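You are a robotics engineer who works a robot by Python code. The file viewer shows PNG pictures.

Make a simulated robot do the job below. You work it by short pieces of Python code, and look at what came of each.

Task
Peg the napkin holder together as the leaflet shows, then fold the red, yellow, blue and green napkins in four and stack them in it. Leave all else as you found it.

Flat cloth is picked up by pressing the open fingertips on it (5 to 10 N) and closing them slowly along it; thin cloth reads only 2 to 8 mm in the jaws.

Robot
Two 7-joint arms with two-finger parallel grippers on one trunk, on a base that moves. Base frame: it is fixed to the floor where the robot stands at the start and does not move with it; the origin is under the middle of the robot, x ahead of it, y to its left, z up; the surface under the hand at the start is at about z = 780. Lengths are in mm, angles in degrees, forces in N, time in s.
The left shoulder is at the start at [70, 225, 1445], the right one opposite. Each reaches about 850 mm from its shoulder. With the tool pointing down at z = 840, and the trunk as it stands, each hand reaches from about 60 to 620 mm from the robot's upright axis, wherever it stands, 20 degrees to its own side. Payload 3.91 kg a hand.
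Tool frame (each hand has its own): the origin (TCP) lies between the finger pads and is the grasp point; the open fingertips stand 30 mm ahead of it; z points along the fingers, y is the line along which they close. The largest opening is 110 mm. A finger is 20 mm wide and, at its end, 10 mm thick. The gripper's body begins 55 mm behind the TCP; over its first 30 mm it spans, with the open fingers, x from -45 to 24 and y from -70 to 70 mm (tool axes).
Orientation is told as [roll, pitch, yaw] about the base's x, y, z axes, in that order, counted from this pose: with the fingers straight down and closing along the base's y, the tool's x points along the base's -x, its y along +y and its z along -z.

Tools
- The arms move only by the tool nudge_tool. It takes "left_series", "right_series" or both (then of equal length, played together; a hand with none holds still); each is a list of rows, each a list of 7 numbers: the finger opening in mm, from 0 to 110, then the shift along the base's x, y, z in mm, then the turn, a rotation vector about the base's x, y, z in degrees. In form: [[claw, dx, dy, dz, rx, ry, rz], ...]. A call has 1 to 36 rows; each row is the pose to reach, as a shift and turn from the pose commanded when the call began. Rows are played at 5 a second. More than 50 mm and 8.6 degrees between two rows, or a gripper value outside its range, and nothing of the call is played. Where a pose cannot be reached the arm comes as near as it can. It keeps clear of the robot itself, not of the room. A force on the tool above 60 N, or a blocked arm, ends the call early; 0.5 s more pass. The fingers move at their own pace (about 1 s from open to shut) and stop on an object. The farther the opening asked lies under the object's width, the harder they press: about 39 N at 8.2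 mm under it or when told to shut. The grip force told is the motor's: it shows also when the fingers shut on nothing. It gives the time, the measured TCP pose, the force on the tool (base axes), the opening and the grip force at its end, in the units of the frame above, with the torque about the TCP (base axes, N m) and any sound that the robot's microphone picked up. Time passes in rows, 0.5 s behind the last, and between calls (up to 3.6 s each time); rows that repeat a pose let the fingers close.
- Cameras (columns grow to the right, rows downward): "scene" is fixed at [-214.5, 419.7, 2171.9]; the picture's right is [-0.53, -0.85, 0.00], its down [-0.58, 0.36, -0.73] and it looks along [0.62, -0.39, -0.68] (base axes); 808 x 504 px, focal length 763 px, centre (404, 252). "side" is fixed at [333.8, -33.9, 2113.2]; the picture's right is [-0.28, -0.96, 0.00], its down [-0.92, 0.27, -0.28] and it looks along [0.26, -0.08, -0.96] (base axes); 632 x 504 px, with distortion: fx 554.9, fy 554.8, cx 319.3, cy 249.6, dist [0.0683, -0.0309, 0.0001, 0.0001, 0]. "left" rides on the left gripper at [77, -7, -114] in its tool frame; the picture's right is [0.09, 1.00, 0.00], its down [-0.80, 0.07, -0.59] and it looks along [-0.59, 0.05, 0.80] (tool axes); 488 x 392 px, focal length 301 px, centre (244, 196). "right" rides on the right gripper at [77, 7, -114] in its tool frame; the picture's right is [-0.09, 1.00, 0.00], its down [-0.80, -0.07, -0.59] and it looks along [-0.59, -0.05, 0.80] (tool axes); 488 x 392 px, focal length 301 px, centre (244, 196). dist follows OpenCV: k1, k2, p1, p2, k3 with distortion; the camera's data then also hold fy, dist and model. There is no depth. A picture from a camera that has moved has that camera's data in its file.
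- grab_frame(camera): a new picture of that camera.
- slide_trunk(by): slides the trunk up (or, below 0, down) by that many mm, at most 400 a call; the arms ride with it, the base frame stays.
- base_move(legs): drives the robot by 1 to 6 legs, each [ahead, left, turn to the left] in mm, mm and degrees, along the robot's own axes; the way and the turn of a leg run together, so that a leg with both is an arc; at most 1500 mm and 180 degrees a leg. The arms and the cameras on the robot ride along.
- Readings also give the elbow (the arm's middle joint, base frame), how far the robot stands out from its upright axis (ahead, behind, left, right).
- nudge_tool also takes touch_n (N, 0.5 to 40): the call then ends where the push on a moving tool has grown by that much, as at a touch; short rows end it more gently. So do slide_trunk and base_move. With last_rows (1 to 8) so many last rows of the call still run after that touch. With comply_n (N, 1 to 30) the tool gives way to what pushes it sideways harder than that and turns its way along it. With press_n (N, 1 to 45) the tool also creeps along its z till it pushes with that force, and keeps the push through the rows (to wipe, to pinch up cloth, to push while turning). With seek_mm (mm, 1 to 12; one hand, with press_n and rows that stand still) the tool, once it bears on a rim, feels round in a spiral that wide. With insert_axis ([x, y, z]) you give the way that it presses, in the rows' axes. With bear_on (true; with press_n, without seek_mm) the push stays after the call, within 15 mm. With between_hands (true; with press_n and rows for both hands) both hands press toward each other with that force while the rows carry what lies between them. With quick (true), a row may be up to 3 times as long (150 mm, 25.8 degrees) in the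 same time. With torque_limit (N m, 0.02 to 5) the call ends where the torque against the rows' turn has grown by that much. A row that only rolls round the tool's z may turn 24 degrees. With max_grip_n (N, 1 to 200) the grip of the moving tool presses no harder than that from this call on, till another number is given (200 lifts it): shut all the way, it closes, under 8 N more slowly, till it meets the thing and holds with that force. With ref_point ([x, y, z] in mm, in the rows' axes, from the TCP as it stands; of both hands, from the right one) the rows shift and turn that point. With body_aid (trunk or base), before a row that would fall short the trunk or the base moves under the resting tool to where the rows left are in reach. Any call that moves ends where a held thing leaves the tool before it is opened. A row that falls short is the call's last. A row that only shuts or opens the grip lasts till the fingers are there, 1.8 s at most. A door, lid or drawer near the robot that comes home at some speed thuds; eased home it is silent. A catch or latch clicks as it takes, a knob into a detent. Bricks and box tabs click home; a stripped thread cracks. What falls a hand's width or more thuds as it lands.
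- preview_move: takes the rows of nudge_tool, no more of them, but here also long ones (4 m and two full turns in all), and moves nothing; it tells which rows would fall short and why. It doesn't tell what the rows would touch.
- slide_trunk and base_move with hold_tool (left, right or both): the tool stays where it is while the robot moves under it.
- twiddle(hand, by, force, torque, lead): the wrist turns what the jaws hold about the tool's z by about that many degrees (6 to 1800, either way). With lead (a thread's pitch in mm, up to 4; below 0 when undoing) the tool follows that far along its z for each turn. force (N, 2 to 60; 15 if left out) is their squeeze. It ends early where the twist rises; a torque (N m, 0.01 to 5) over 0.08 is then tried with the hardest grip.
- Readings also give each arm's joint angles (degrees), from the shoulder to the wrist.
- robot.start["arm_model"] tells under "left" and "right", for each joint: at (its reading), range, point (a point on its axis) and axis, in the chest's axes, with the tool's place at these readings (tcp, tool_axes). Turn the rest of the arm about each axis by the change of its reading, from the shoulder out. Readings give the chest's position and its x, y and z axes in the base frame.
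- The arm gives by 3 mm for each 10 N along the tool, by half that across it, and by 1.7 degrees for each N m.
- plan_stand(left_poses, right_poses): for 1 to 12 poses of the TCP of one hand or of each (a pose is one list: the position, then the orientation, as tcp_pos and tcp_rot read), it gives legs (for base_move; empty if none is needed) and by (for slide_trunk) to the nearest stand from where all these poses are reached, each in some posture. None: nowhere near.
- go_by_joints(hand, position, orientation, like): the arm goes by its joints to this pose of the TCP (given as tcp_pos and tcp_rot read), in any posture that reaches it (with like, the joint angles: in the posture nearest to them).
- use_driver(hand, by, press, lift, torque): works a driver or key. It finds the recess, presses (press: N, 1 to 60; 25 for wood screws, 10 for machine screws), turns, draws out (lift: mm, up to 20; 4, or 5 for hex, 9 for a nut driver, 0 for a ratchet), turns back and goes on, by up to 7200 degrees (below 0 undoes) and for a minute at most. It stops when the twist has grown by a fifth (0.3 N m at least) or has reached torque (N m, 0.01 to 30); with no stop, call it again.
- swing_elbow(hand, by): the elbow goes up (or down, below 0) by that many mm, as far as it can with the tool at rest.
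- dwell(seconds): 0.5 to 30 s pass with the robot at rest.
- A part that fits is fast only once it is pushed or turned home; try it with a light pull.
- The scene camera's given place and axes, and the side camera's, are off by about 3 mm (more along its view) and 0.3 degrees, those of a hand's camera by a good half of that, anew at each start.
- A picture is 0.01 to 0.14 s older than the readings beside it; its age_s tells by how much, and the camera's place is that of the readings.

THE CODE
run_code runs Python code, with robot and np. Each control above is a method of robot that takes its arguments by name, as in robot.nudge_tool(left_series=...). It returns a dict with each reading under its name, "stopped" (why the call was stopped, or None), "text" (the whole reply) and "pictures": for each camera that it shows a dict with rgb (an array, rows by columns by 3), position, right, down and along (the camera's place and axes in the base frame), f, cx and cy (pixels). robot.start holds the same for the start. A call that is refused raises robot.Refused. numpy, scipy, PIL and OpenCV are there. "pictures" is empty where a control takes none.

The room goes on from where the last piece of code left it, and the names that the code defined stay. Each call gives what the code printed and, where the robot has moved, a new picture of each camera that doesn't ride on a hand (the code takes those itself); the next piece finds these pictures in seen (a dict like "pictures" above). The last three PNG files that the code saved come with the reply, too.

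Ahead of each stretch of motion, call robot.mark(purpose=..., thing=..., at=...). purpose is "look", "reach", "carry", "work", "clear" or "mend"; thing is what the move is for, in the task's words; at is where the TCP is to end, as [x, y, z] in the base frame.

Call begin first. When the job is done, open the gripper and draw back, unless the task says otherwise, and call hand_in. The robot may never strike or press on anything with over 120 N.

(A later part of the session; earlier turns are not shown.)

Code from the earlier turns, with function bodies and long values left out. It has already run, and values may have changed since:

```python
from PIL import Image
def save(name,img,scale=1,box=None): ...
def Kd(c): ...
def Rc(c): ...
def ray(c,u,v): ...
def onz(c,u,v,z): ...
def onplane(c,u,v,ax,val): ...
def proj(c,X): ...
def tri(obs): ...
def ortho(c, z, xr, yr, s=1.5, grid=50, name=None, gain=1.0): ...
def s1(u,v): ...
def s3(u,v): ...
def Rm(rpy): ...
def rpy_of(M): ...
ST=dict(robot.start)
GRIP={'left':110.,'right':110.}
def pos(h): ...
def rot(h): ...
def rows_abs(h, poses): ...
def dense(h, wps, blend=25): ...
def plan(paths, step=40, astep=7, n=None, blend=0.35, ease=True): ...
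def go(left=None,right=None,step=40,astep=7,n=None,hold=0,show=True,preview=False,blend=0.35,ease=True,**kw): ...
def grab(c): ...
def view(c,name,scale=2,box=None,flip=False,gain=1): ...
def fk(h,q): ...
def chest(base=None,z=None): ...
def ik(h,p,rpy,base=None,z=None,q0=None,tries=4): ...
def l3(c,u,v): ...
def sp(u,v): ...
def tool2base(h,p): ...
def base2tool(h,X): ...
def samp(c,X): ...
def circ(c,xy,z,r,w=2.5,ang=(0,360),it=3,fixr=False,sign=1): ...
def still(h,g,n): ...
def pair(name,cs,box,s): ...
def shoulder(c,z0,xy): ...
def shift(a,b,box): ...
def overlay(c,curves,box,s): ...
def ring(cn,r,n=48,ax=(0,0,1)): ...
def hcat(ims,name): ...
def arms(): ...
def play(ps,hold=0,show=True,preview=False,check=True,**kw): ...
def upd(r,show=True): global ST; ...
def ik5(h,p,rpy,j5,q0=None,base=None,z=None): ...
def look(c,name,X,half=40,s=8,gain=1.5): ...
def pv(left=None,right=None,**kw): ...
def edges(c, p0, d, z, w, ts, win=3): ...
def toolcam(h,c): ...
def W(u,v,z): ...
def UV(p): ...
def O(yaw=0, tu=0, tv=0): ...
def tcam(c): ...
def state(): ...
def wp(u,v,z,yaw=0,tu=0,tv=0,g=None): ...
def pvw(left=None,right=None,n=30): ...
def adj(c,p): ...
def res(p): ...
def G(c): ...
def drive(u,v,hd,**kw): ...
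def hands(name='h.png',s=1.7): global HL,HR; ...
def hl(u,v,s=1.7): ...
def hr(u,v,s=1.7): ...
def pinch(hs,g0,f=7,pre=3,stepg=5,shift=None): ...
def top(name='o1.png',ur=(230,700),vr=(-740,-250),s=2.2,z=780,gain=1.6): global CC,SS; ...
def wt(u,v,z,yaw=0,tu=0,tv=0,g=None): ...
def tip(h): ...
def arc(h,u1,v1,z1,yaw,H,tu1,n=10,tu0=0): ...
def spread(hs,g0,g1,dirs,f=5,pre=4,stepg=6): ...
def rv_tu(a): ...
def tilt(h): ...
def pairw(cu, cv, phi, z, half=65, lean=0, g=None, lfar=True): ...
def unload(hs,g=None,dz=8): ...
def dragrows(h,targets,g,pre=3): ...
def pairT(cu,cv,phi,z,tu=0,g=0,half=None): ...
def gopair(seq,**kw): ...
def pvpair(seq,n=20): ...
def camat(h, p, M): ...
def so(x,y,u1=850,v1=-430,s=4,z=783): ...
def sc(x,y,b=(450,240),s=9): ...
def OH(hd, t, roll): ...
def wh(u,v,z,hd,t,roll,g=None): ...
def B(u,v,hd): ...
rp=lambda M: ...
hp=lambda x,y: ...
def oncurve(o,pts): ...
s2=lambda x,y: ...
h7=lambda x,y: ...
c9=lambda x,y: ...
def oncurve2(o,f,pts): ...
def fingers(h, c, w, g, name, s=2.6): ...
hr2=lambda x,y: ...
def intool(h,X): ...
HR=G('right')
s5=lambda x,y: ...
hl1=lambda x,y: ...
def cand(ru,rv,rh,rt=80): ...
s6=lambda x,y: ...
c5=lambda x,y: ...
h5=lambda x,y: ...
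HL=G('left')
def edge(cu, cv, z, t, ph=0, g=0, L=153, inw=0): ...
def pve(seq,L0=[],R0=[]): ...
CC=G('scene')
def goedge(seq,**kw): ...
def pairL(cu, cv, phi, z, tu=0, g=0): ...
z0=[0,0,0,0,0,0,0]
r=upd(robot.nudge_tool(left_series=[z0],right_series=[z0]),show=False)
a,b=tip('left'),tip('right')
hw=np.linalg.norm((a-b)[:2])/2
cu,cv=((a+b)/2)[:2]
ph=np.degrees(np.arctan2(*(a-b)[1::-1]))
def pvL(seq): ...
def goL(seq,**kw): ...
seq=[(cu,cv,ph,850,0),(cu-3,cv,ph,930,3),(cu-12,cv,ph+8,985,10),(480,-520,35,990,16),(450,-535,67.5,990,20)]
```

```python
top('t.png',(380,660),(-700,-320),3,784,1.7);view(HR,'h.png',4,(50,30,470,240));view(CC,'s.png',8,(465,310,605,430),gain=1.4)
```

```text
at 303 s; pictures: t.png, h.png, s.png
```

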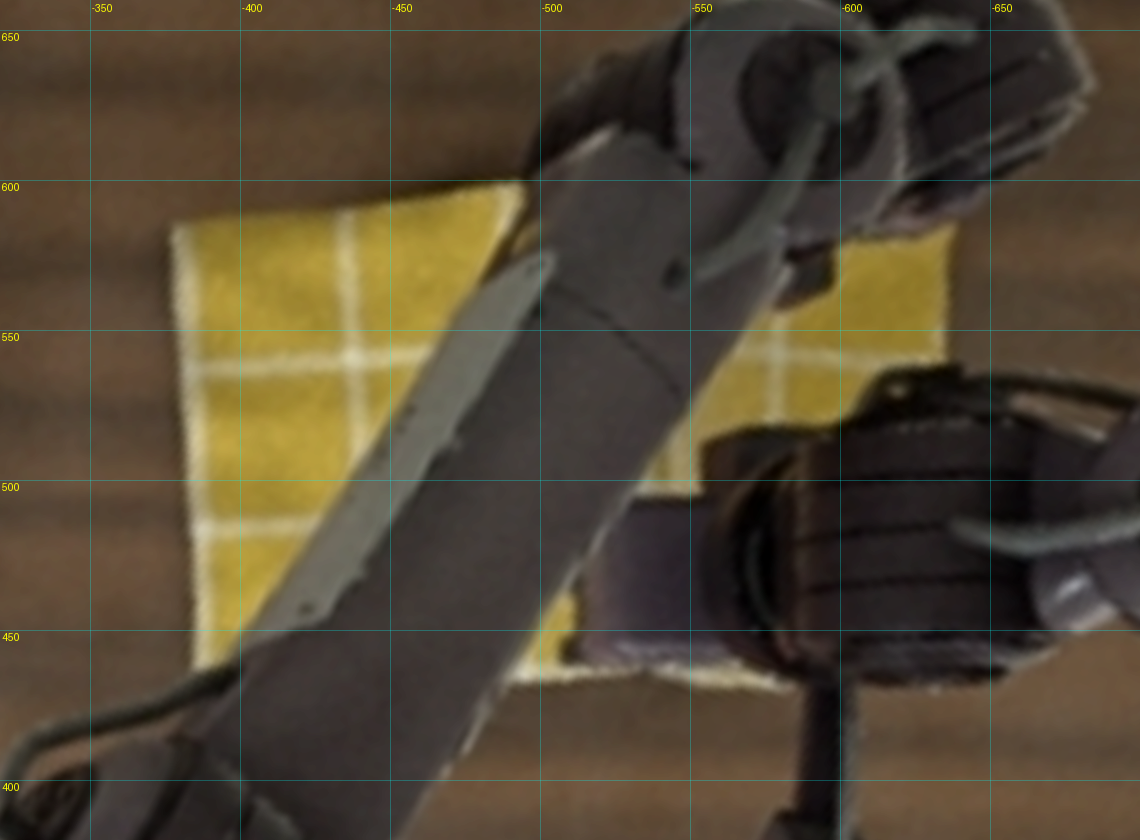

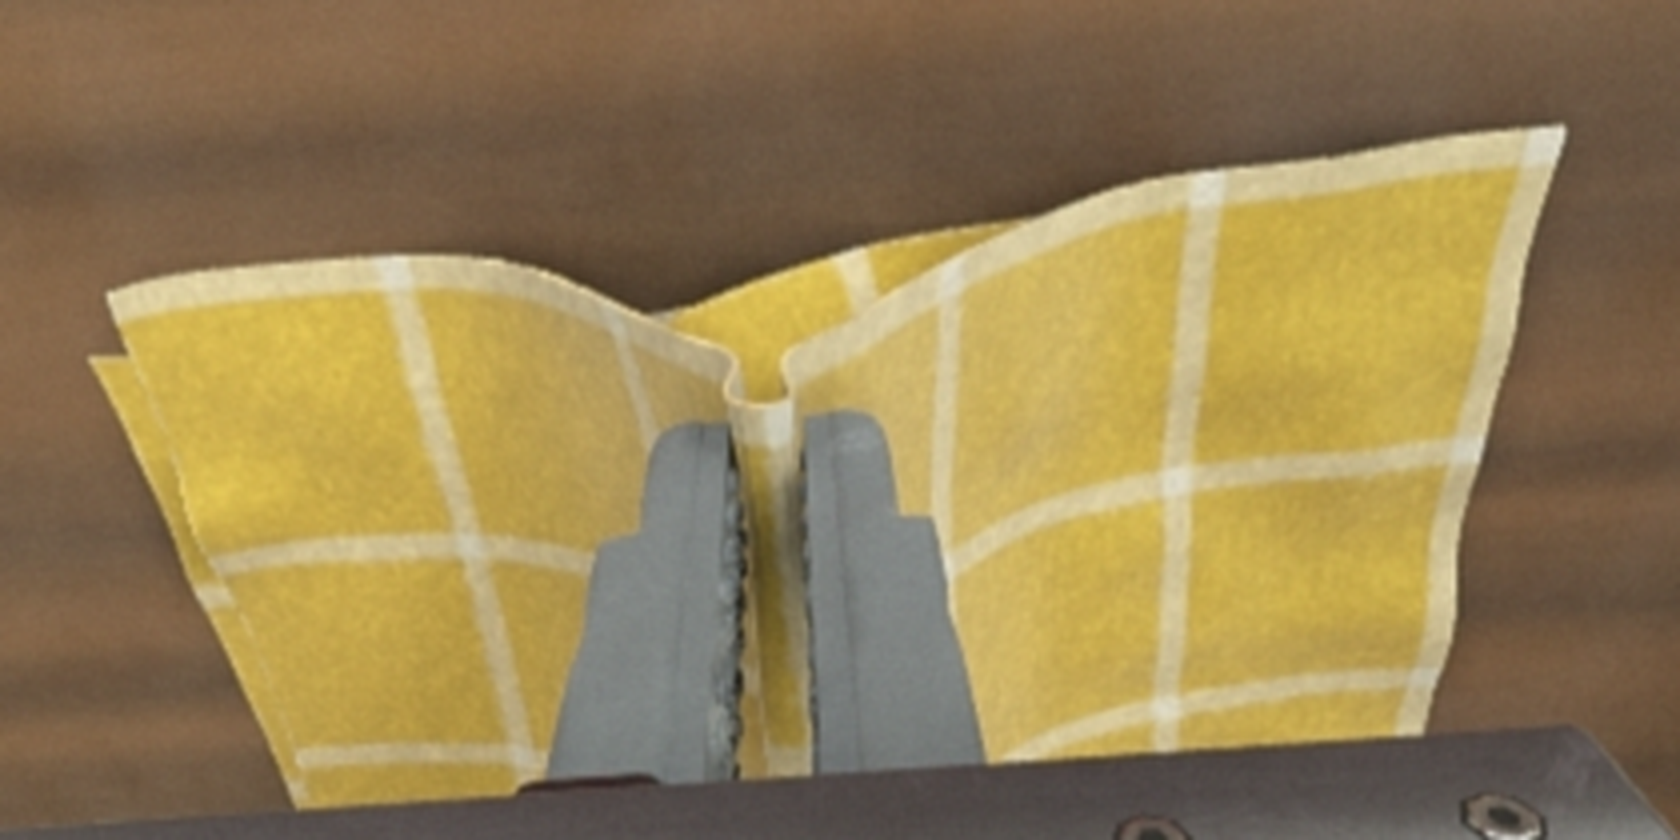

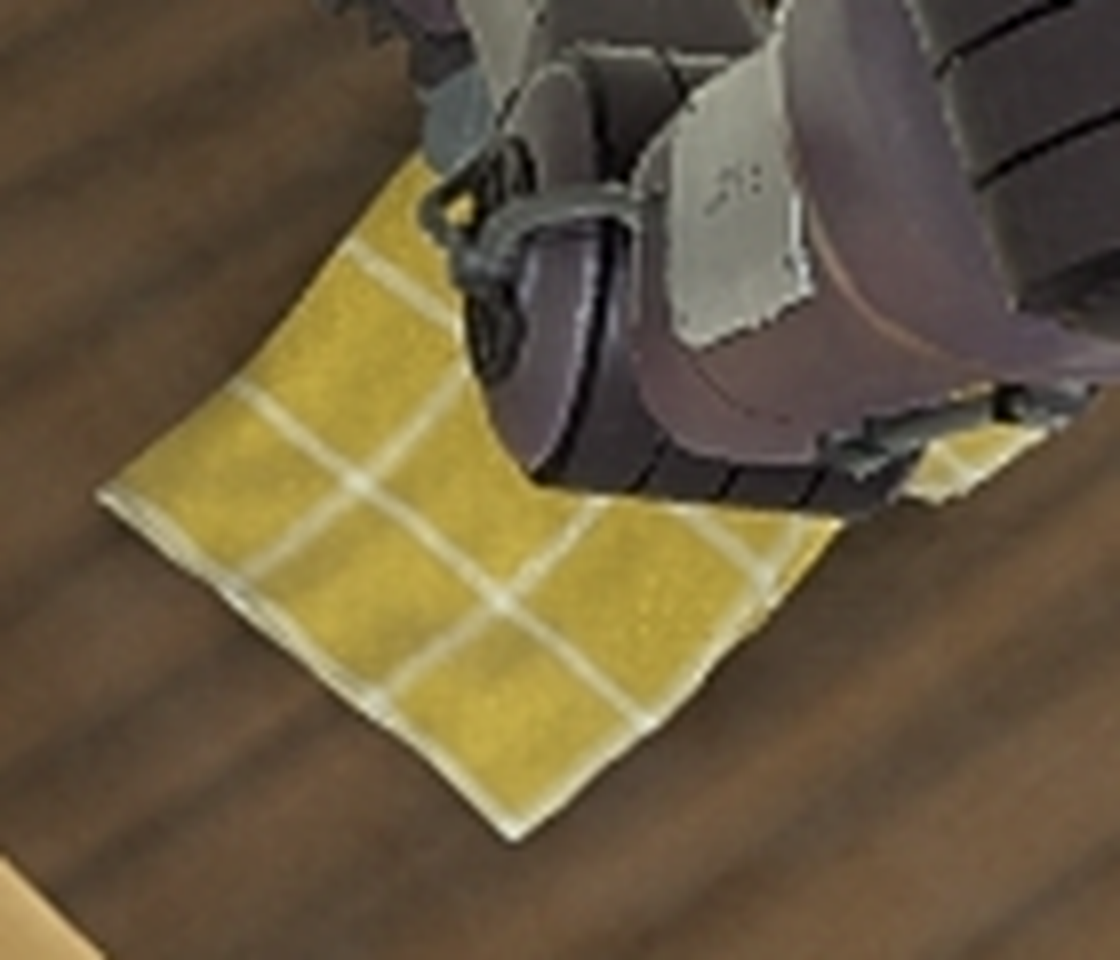

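```python
print(onz(HR,50+850/4,30+255/4,784),onz(HR,50+90/4,30+356/4,782),onz(HR,50+108/4,30+292/4,784))
robot.mark(purpose='mend',thing='yellow napkin',at=list(map(float,pairL(cu,cv,ph,785)[1][0])))
goL([(cu,cv,ph,786,0)],step=9,show=False);state();hands()
```

```text
[ 436.9706815  -502.04421632  784.        ] [ 443.05712805 -636.77211249  782.        ] [ 431.68031529 -627.60803637  784.        ]
   stops so far : 3
left uvz [ 576.9 -514.   816.2] rot [-1.000e-01 -1.000e-01 -1.734e+02] gap 7.2 F [-0.5 -0.1 -0.1] q [37, -6, -23, 23, -18, -58, -121]
right uvz [ 449.8 -513.2  815.7] rot [-0.2  0.3  6.8] gap 8.2 F [-0.7 -0.3  0.5] q [36, -6, -65, 37, -48, -48, 79]
base uv [  41. -386.] heading -15.6 chest z 1435.2
at 306 s; pictures: scene, side, h.png
```

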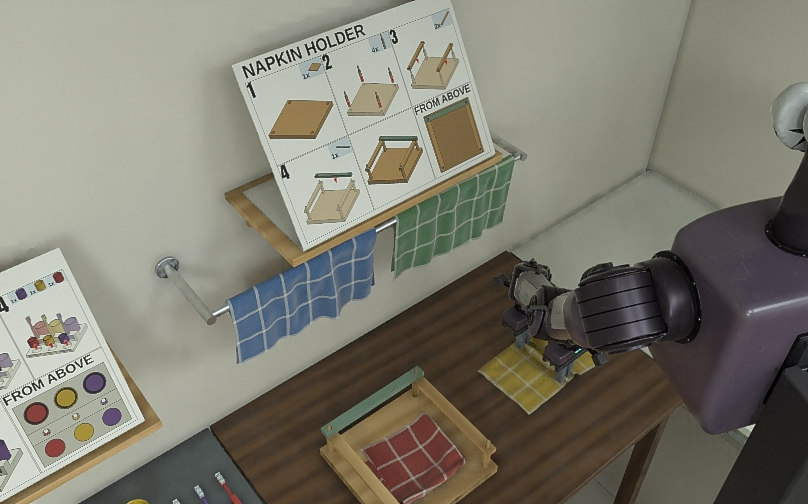

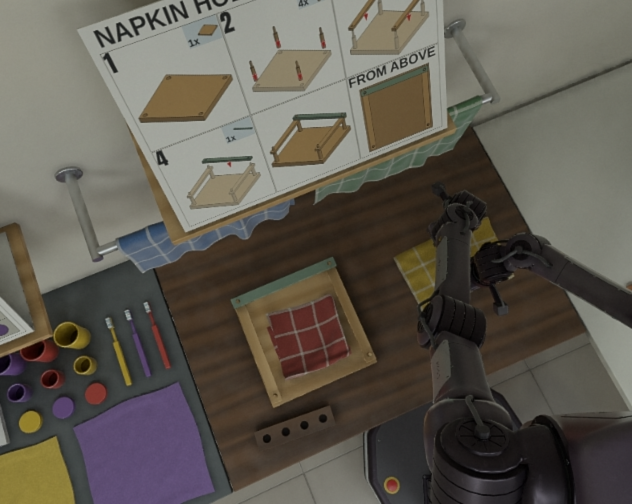

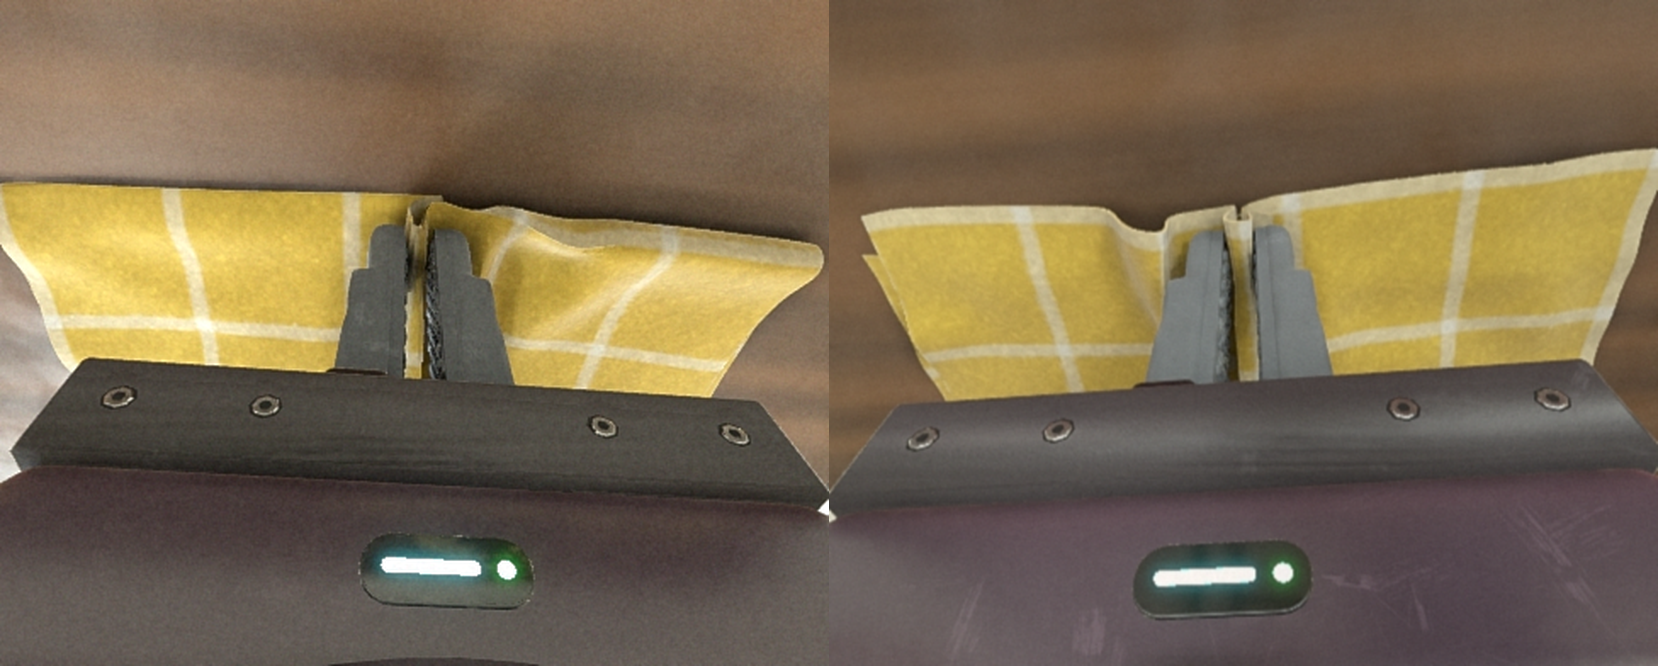

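```python
robot.mark(purpose='mend',thing='yellow napkin',at=list(map(float,pairL(cu,-526,0,785)[1][0])))
goL([(cu,cv,0,789,0,20)],n=2,show=False)
goL([(cu,cv-3,0,812,0,40),(cu,-526,0,812,0,72),(cu,-526,0,800,0,72),(cu,-526,0,787,0,72)],step=12,show=False)
hands('h0.png')
def openpress(g0,g1,f=5,pre=2,stepg=8):
    gs=[g0]*pre+list(np.arange(g0+stepg,g1,stepg))+[g1,g1]
    rows=[[float(g),0,0,0,0,0,0] for g in gs]
    r=upd(robot.nudge_tool(left_series=rows,right_series=rows,press_n=f),show=False);GRIP['left']=GRIP['right']=g1;print(r['stopped']);state()
openpress(72,110);hands()
```

```text
stops so far : 3
   stops so far : 3
   left hand out of reach, approached as far as the arm can : row 6 (row 6: the arm is stretched; short by 0.0 mm and 0.0 degrees)
   stops so far : 3
None
left uvz [ 576.9 -527.2  811.7] rot [ 1.000e-01  4.000e-01 -1.733e+02] gap 104.0 F [1.1 0.4 3.8] q [44, -11, -18, 7, -8, -52, -131]
right uvz [ 450.2 -526.   811.7] rot [ 0.  -0.1  7.4] gap 104.0 F [-0.4 -0.1  4.7] q [36, -4, -65, 37, -47, -47, 76]
base uv [  41. -386.] heading -15.6 chest z 1435.3
at 316 s; pictures: scene, side, h0.png, h.png
```

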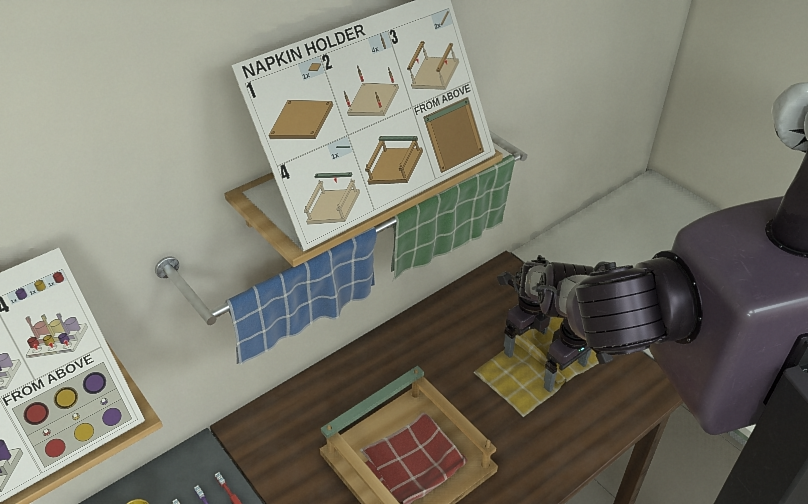

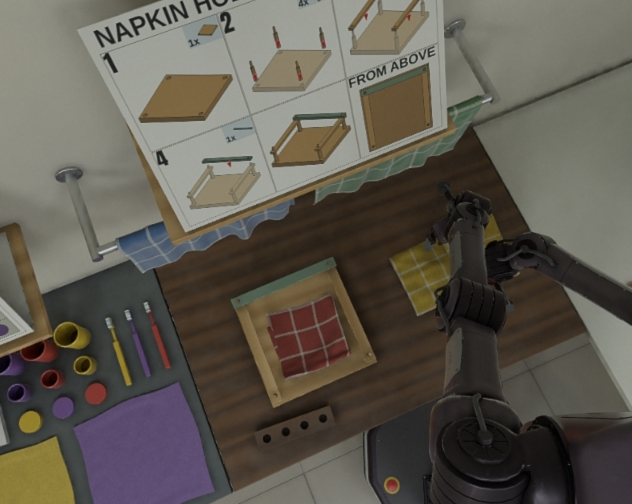

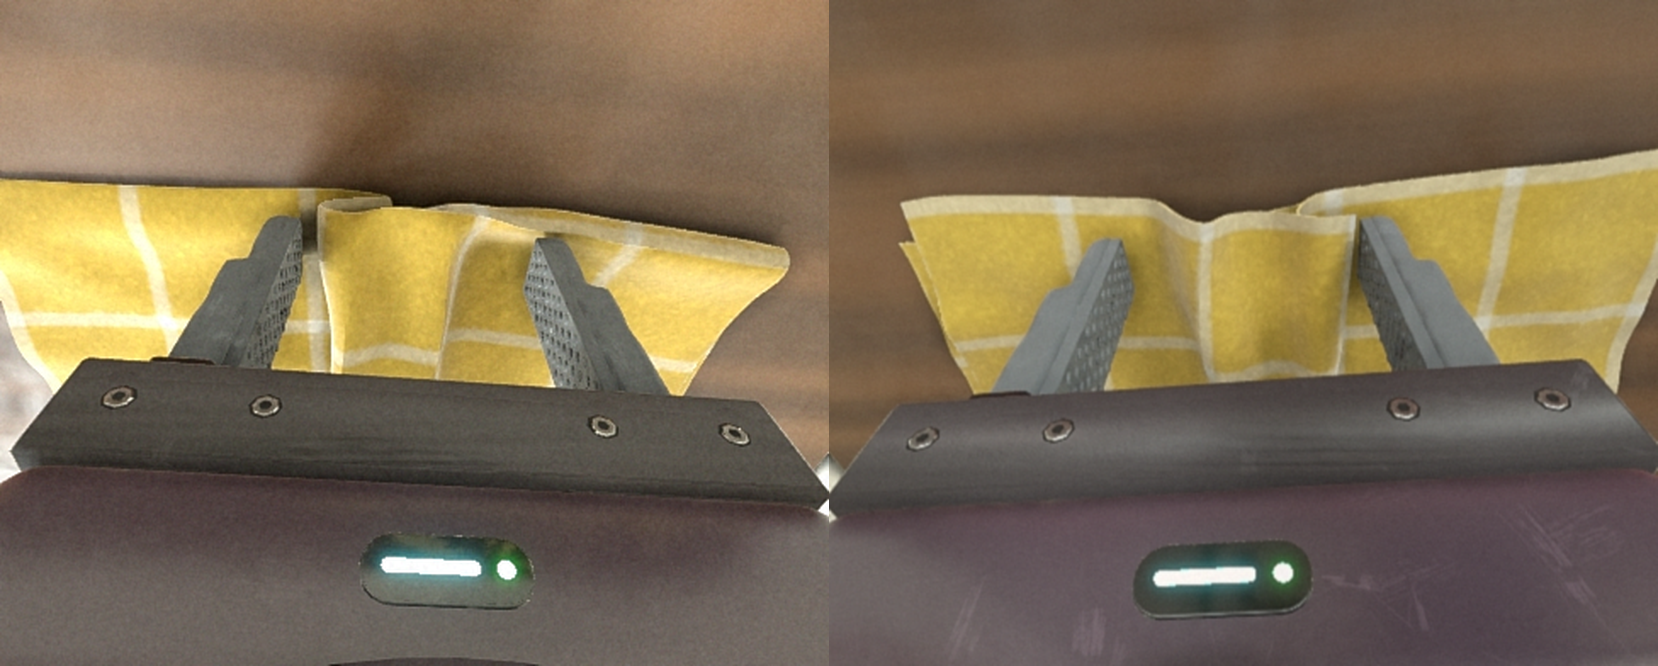

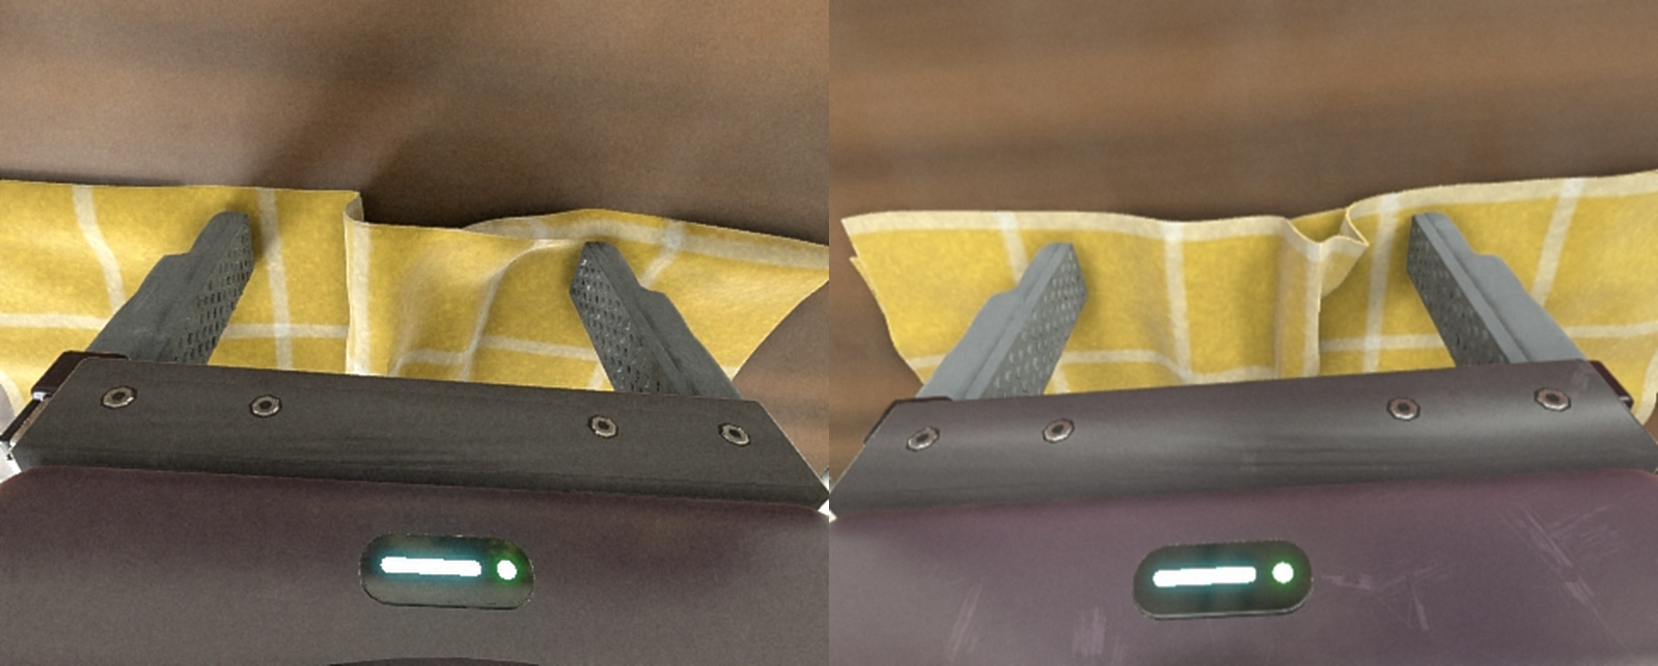

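```python
goL([(cu,-526,0,815,0,104),(cu,-516,0,845,0,62)],step=22,show=False)
upd(robot.slide_trunk(by=-40),show=False)
goL([(cu,-516,0,787,0,62)],step=12,show=False)
hands('h0.png')
openpress(62,110);hands()
```

```text
stops so far : 3
   stops so far : 3
   stops so far : 3
   stops so far : 3
None
left uvz [ 577.7 -516.4  811.8] rot [   0.2    0.  -172.9] gap 109.5 F [-0.9  0.3  5.7] q [30, -4, -18, 40, -15, -69, -126]
right uvz [ 449.2 -515.7  811.7] rot [ 0.1 -0.3  7. ] gap 109.9 F [ 1.1 -1.8  4.7] q [35, -2, -61, 48, -56, -54, 84]
base uv [  41. -386.] heading -15.5 chest z 1395.2
at 337 s; pictures: scene, side, h0.png, h.png
```

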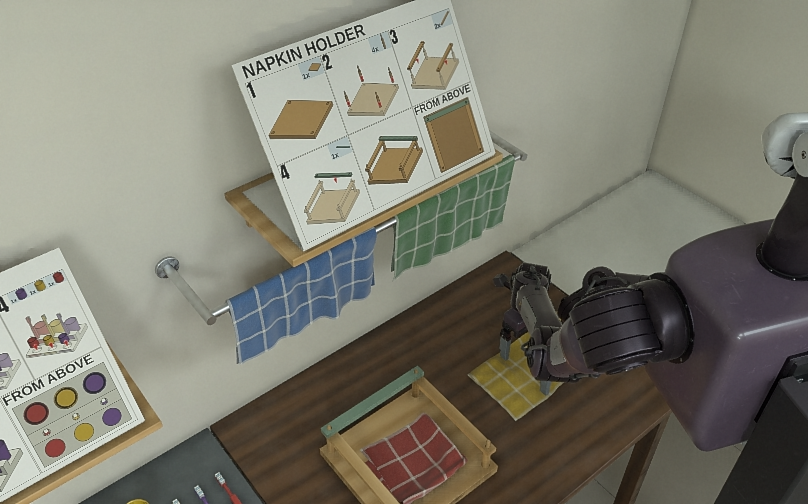

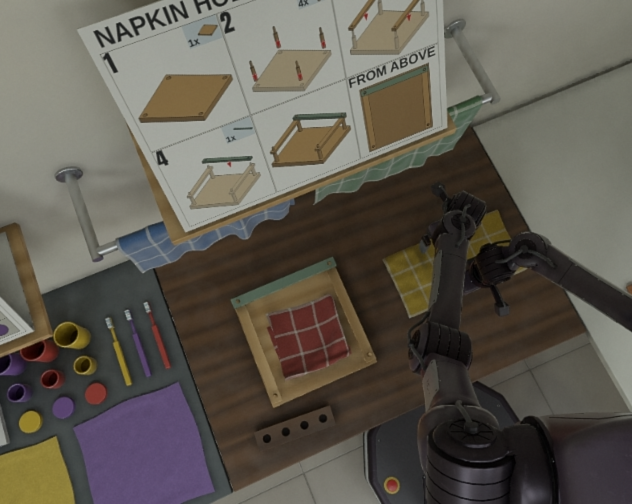

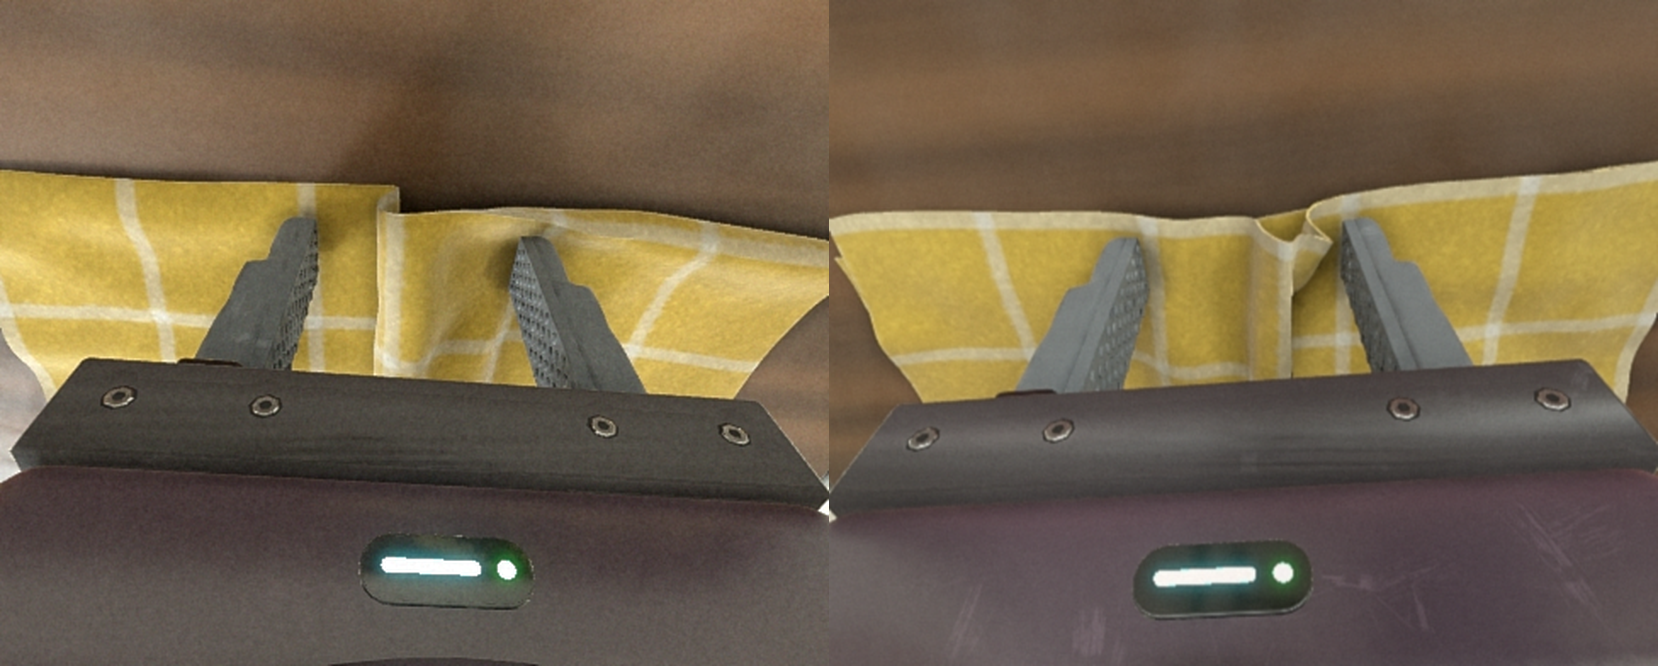

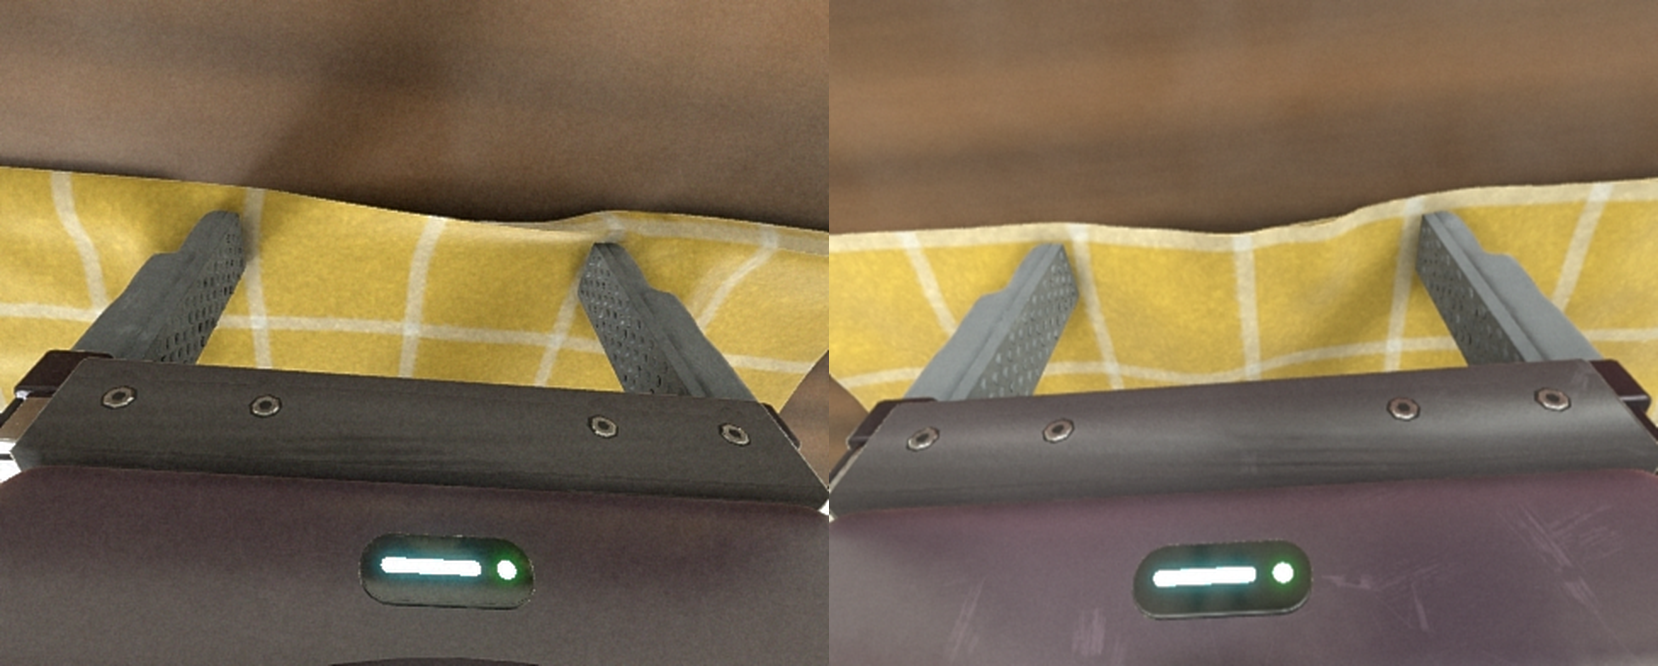

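```python
goL([(cu,-516,0,800,0,110)],n=1,show=False)
goL([(cu,-515,0,802,0,58)],n=3,show=False);state()
top('t.png',(380,660),(-700,-320),3,784,1.7);hands()
def stripe(c,h,rows,z=787):
    # v of the white stripe nearest to the fingers' middle, on given image rows
    im=c['rgb'].astype(float);out=[]
    for y in rows:
        x0=int(proj(c,tip(h)*[1,1,0]+[0,0,z])[0]);seg=im[y-1:y+2,x0-18:x0+19].mean(0).min(1)
        w=np.clip(seg-(seg.min()+seg.max())/2,0,None);x=x0-18+(w*np.arange(len(w))).sum()/w.sum()+0.5
        out.append(onz(c,x,y+0.5,z)[:2].round(1).tolist())
    return out
print(stripe(HL,'left',[140,155,170,205]),tip('left'));print(stripe(HR,'right',[145,160,175,190]),tip('right'))
```

```text
stops so far : 3
   stops so far : 3
left uvz [ 576.9 -515.3  831.4] rot [  -0.3    0.  -173.3] gap 58.1 F [-0.1  0.  -0.6] q [27, -4, -18, 48, -17, -74, -124]
right uvz [ 449.4 -515.2  832.1] rot [ 0.1 -0.1  7. ] gap 57.6 F [ 0.7 -0.1 -1.2] q [35, -1, -58, 53, -61, -57, 88]
base uv [  41. -386.] heading -15.5 chest z 1395.1
[[576.3, -518.1], [566.5, -517.7], [555.9, -517.2], [528.4, -517.1]] [ 576.8958929  -515.19006614  801.40041123]
[[453.3, -515.2], [463.3, -515.5], [474.1, -515.8], [485.6, -516.0]] [ 449.41429953 -515.15133491  802.10009139]
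at 339 s; pictures: scene, side, t.png, h.png
```

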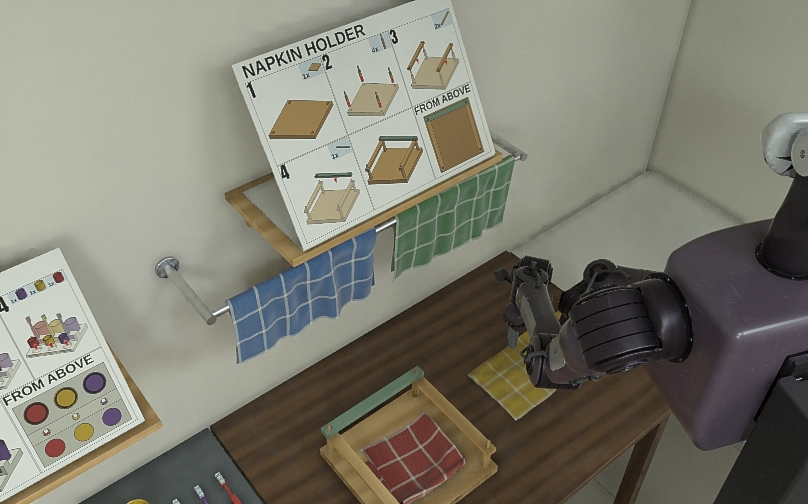

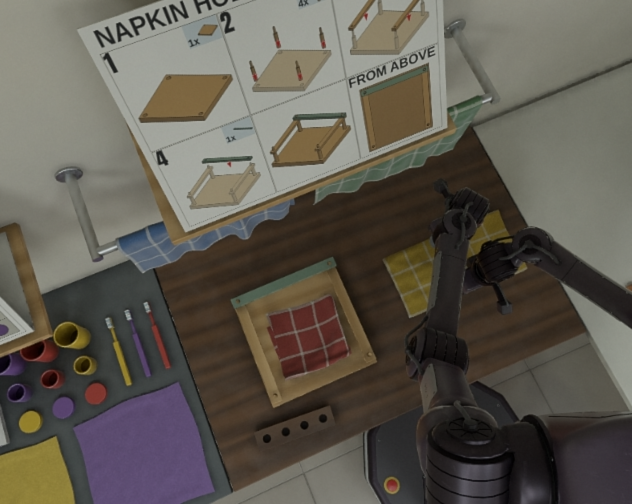

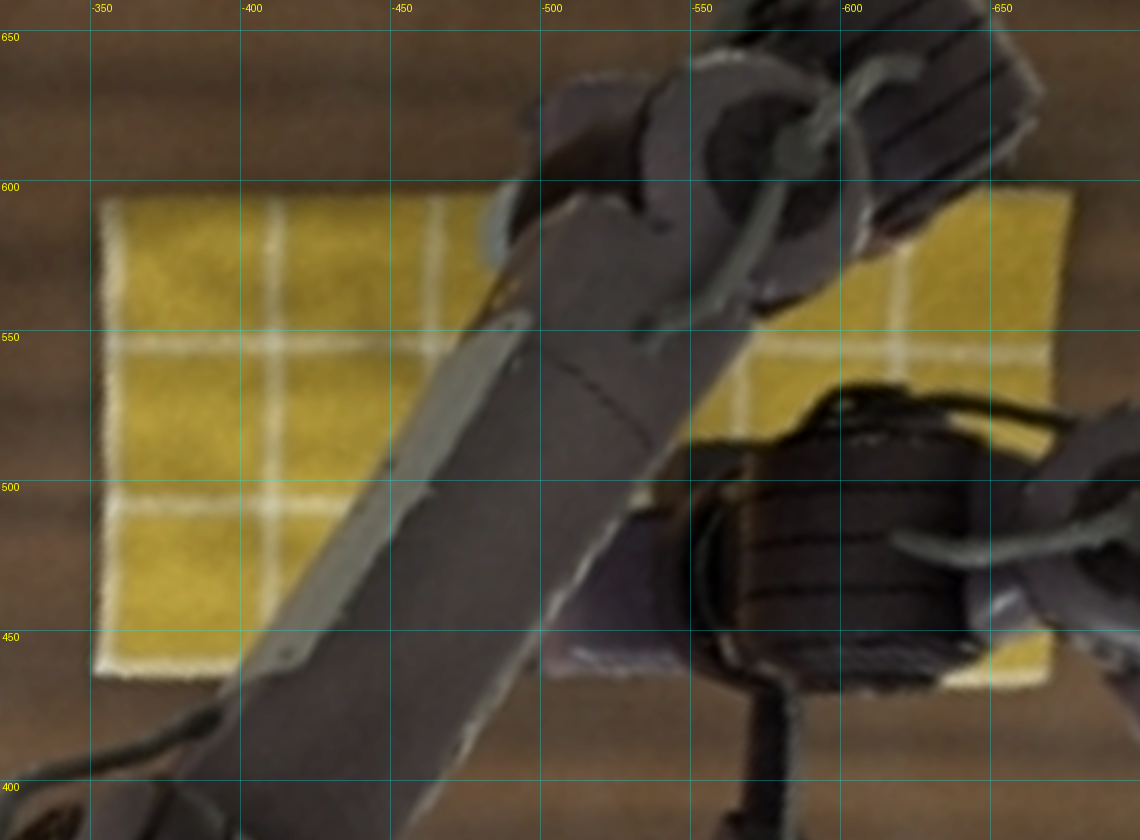

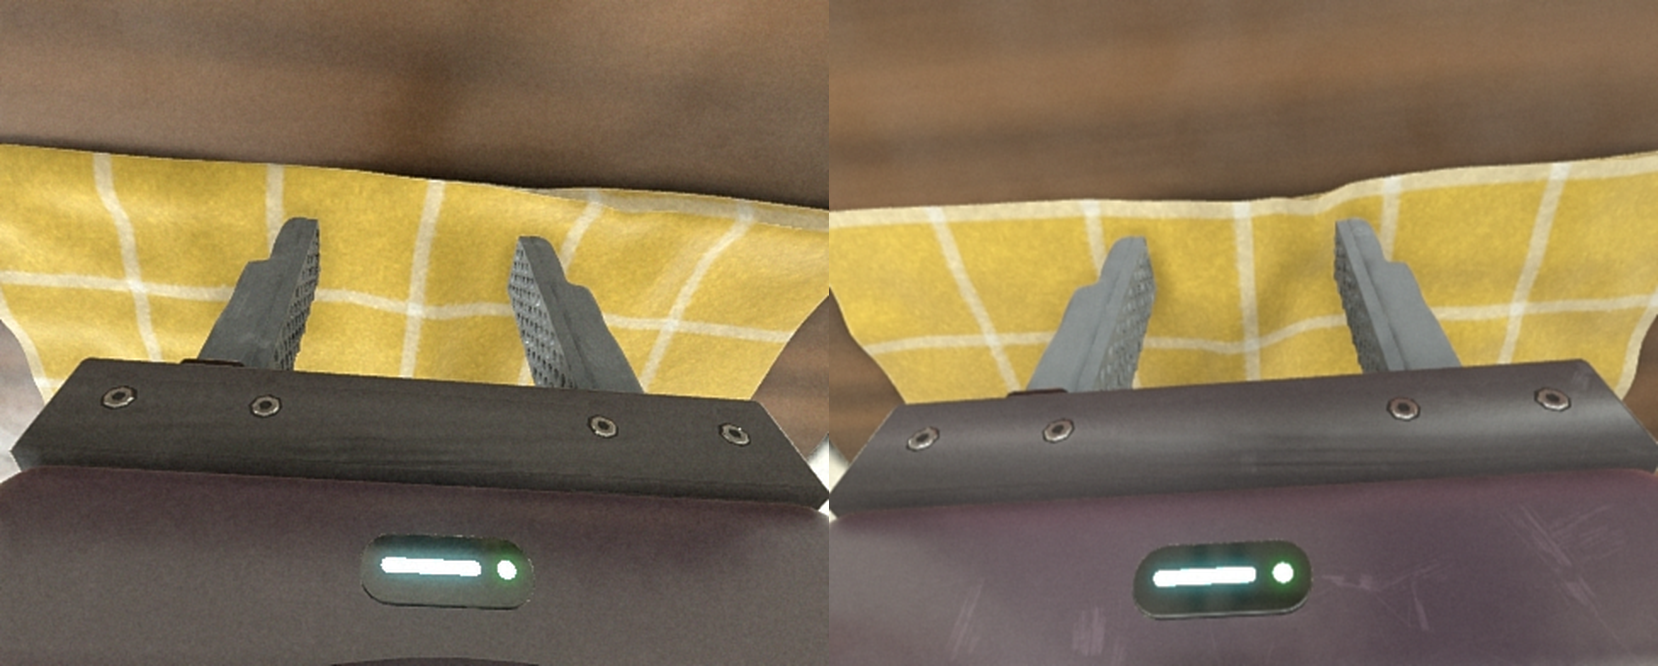

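```python
hw=63;robot.mark(purpose='work',thing='yellow napkin',at=list(map(float,pairL(515,-513.7,-1.3,785)[1][0])))
goL([(515,-513.7,-1.3,786,0,58)],n=2,show=False)
r=pinch(['left','right'],58,8,pre=2,stepg=8);print(tip('left'),tip('right'));print({k:v for k,v in ST.items() if 'grip' in k})
HL=G('left');HR=G('right')
def zoomh(name='h.png'):
    global HL,HR
    HL=G('left');HR=G('right');hcat([Image.fromarray(c['rgb']).crop((140,70,350,240)).resize((840,680),Image.BICUBIC) for c in(HL,HR)],name)
zoomh()
```

```text
stops so far : 3
   stops so far : 3
None
left uvz [ 578.5 -516.7  811.7] rot [   0.5    0.3 -174.2] gap 2.6 F [ 0.2 -0.2  6.1] q [30, -4, -19, 40, -17, -68, -125]
right uvz [ 453.4 -512.1  811.7] rot [0.3 0.  5.9] gap 3.2 F [-2.9 -1.5 10.3] q [35, -3, -60, 46, -55, -54, 83]
base uv [  41. -386.] heading -15.5 chest z 1395.2
[ 578.69915308 -516.92333662  781.70155352] [ 453.37685105 -511.91220829  781.70041123]
{'left_grip_force': 38.9, 'right_grip_force': 6.9}
at 353 s; pictures: scene, side, h.png
```

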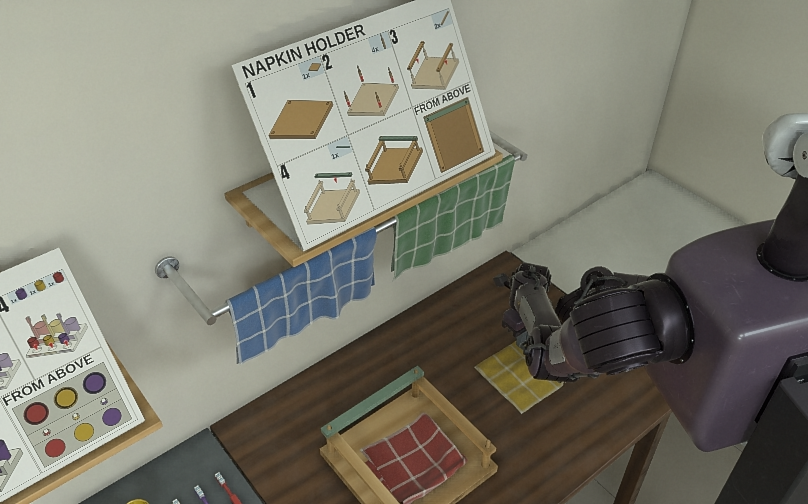

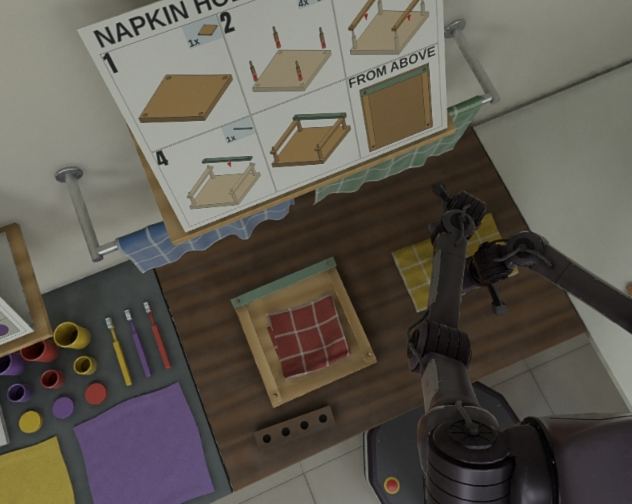

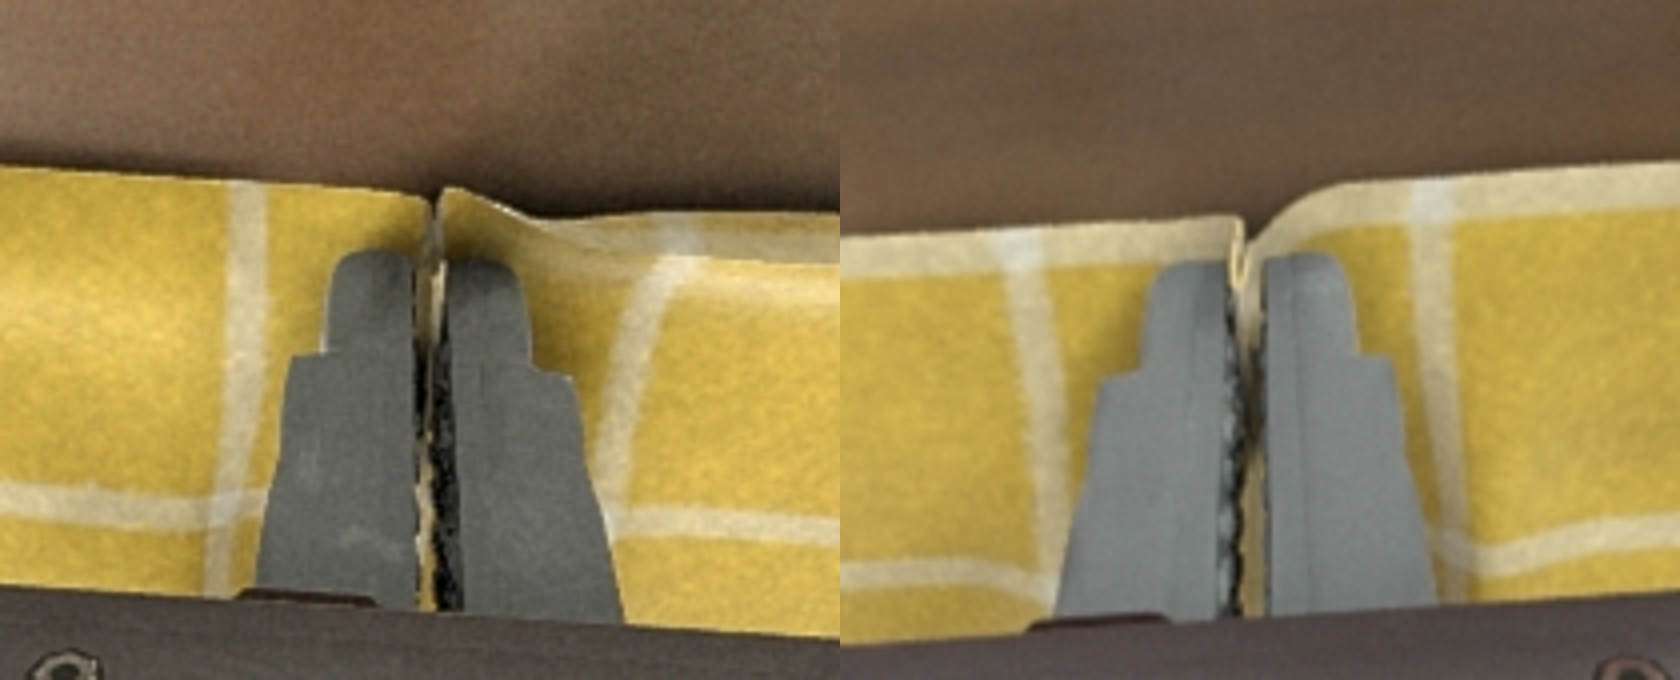

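```python
r=upd(robot.nudge_tool(left_series=[z0],right_series=[z0]),show=False);print(r['stopped'],{k:v for k,v in ST.items() if 'grip' in k or 'open' in k})
def mid():
    global hw
    a,b=tip('left'),tip('right');hw=np.linalg.norm((a-b)[:2])/2;return (*((a+b)/2)[:2],np.degrees(np.arctan2(*(a-b)[1::-1])))
cu,cv,ph=mid();print(cu,cv,ph,hw)
goL([(cu,cv,ph,815,0)],step=14,show=False);state();zoomh()
```

```text
stops so far : 3
None {'left_grip_force': 38.7, 'right_grip_force': 6.0}
516.0641768078987 -514.4182750366781 -2.1992198456845973 62.693340674918815
   stops so far : 3
left uvz [ 578.4 -515.5  840.4] rot [  -0.5   -0.3 -175.2] gap 2.6 F [ 0.1 -0.5 -0.6] q [28, -3, -17, 49, -20, -76, -123]
right uvz [ 452.7 -512.3  841.5] rot [-0.1  0.4  4.9] gap 3.2 F [-1.  -1.7 -2.3] q [34, -2, -55, 53, -63, -60, 90]
base uv [  41. -386.] heading -15.5 chest z 1395.1
at 354 s; pictures: scene, side, h.png
```

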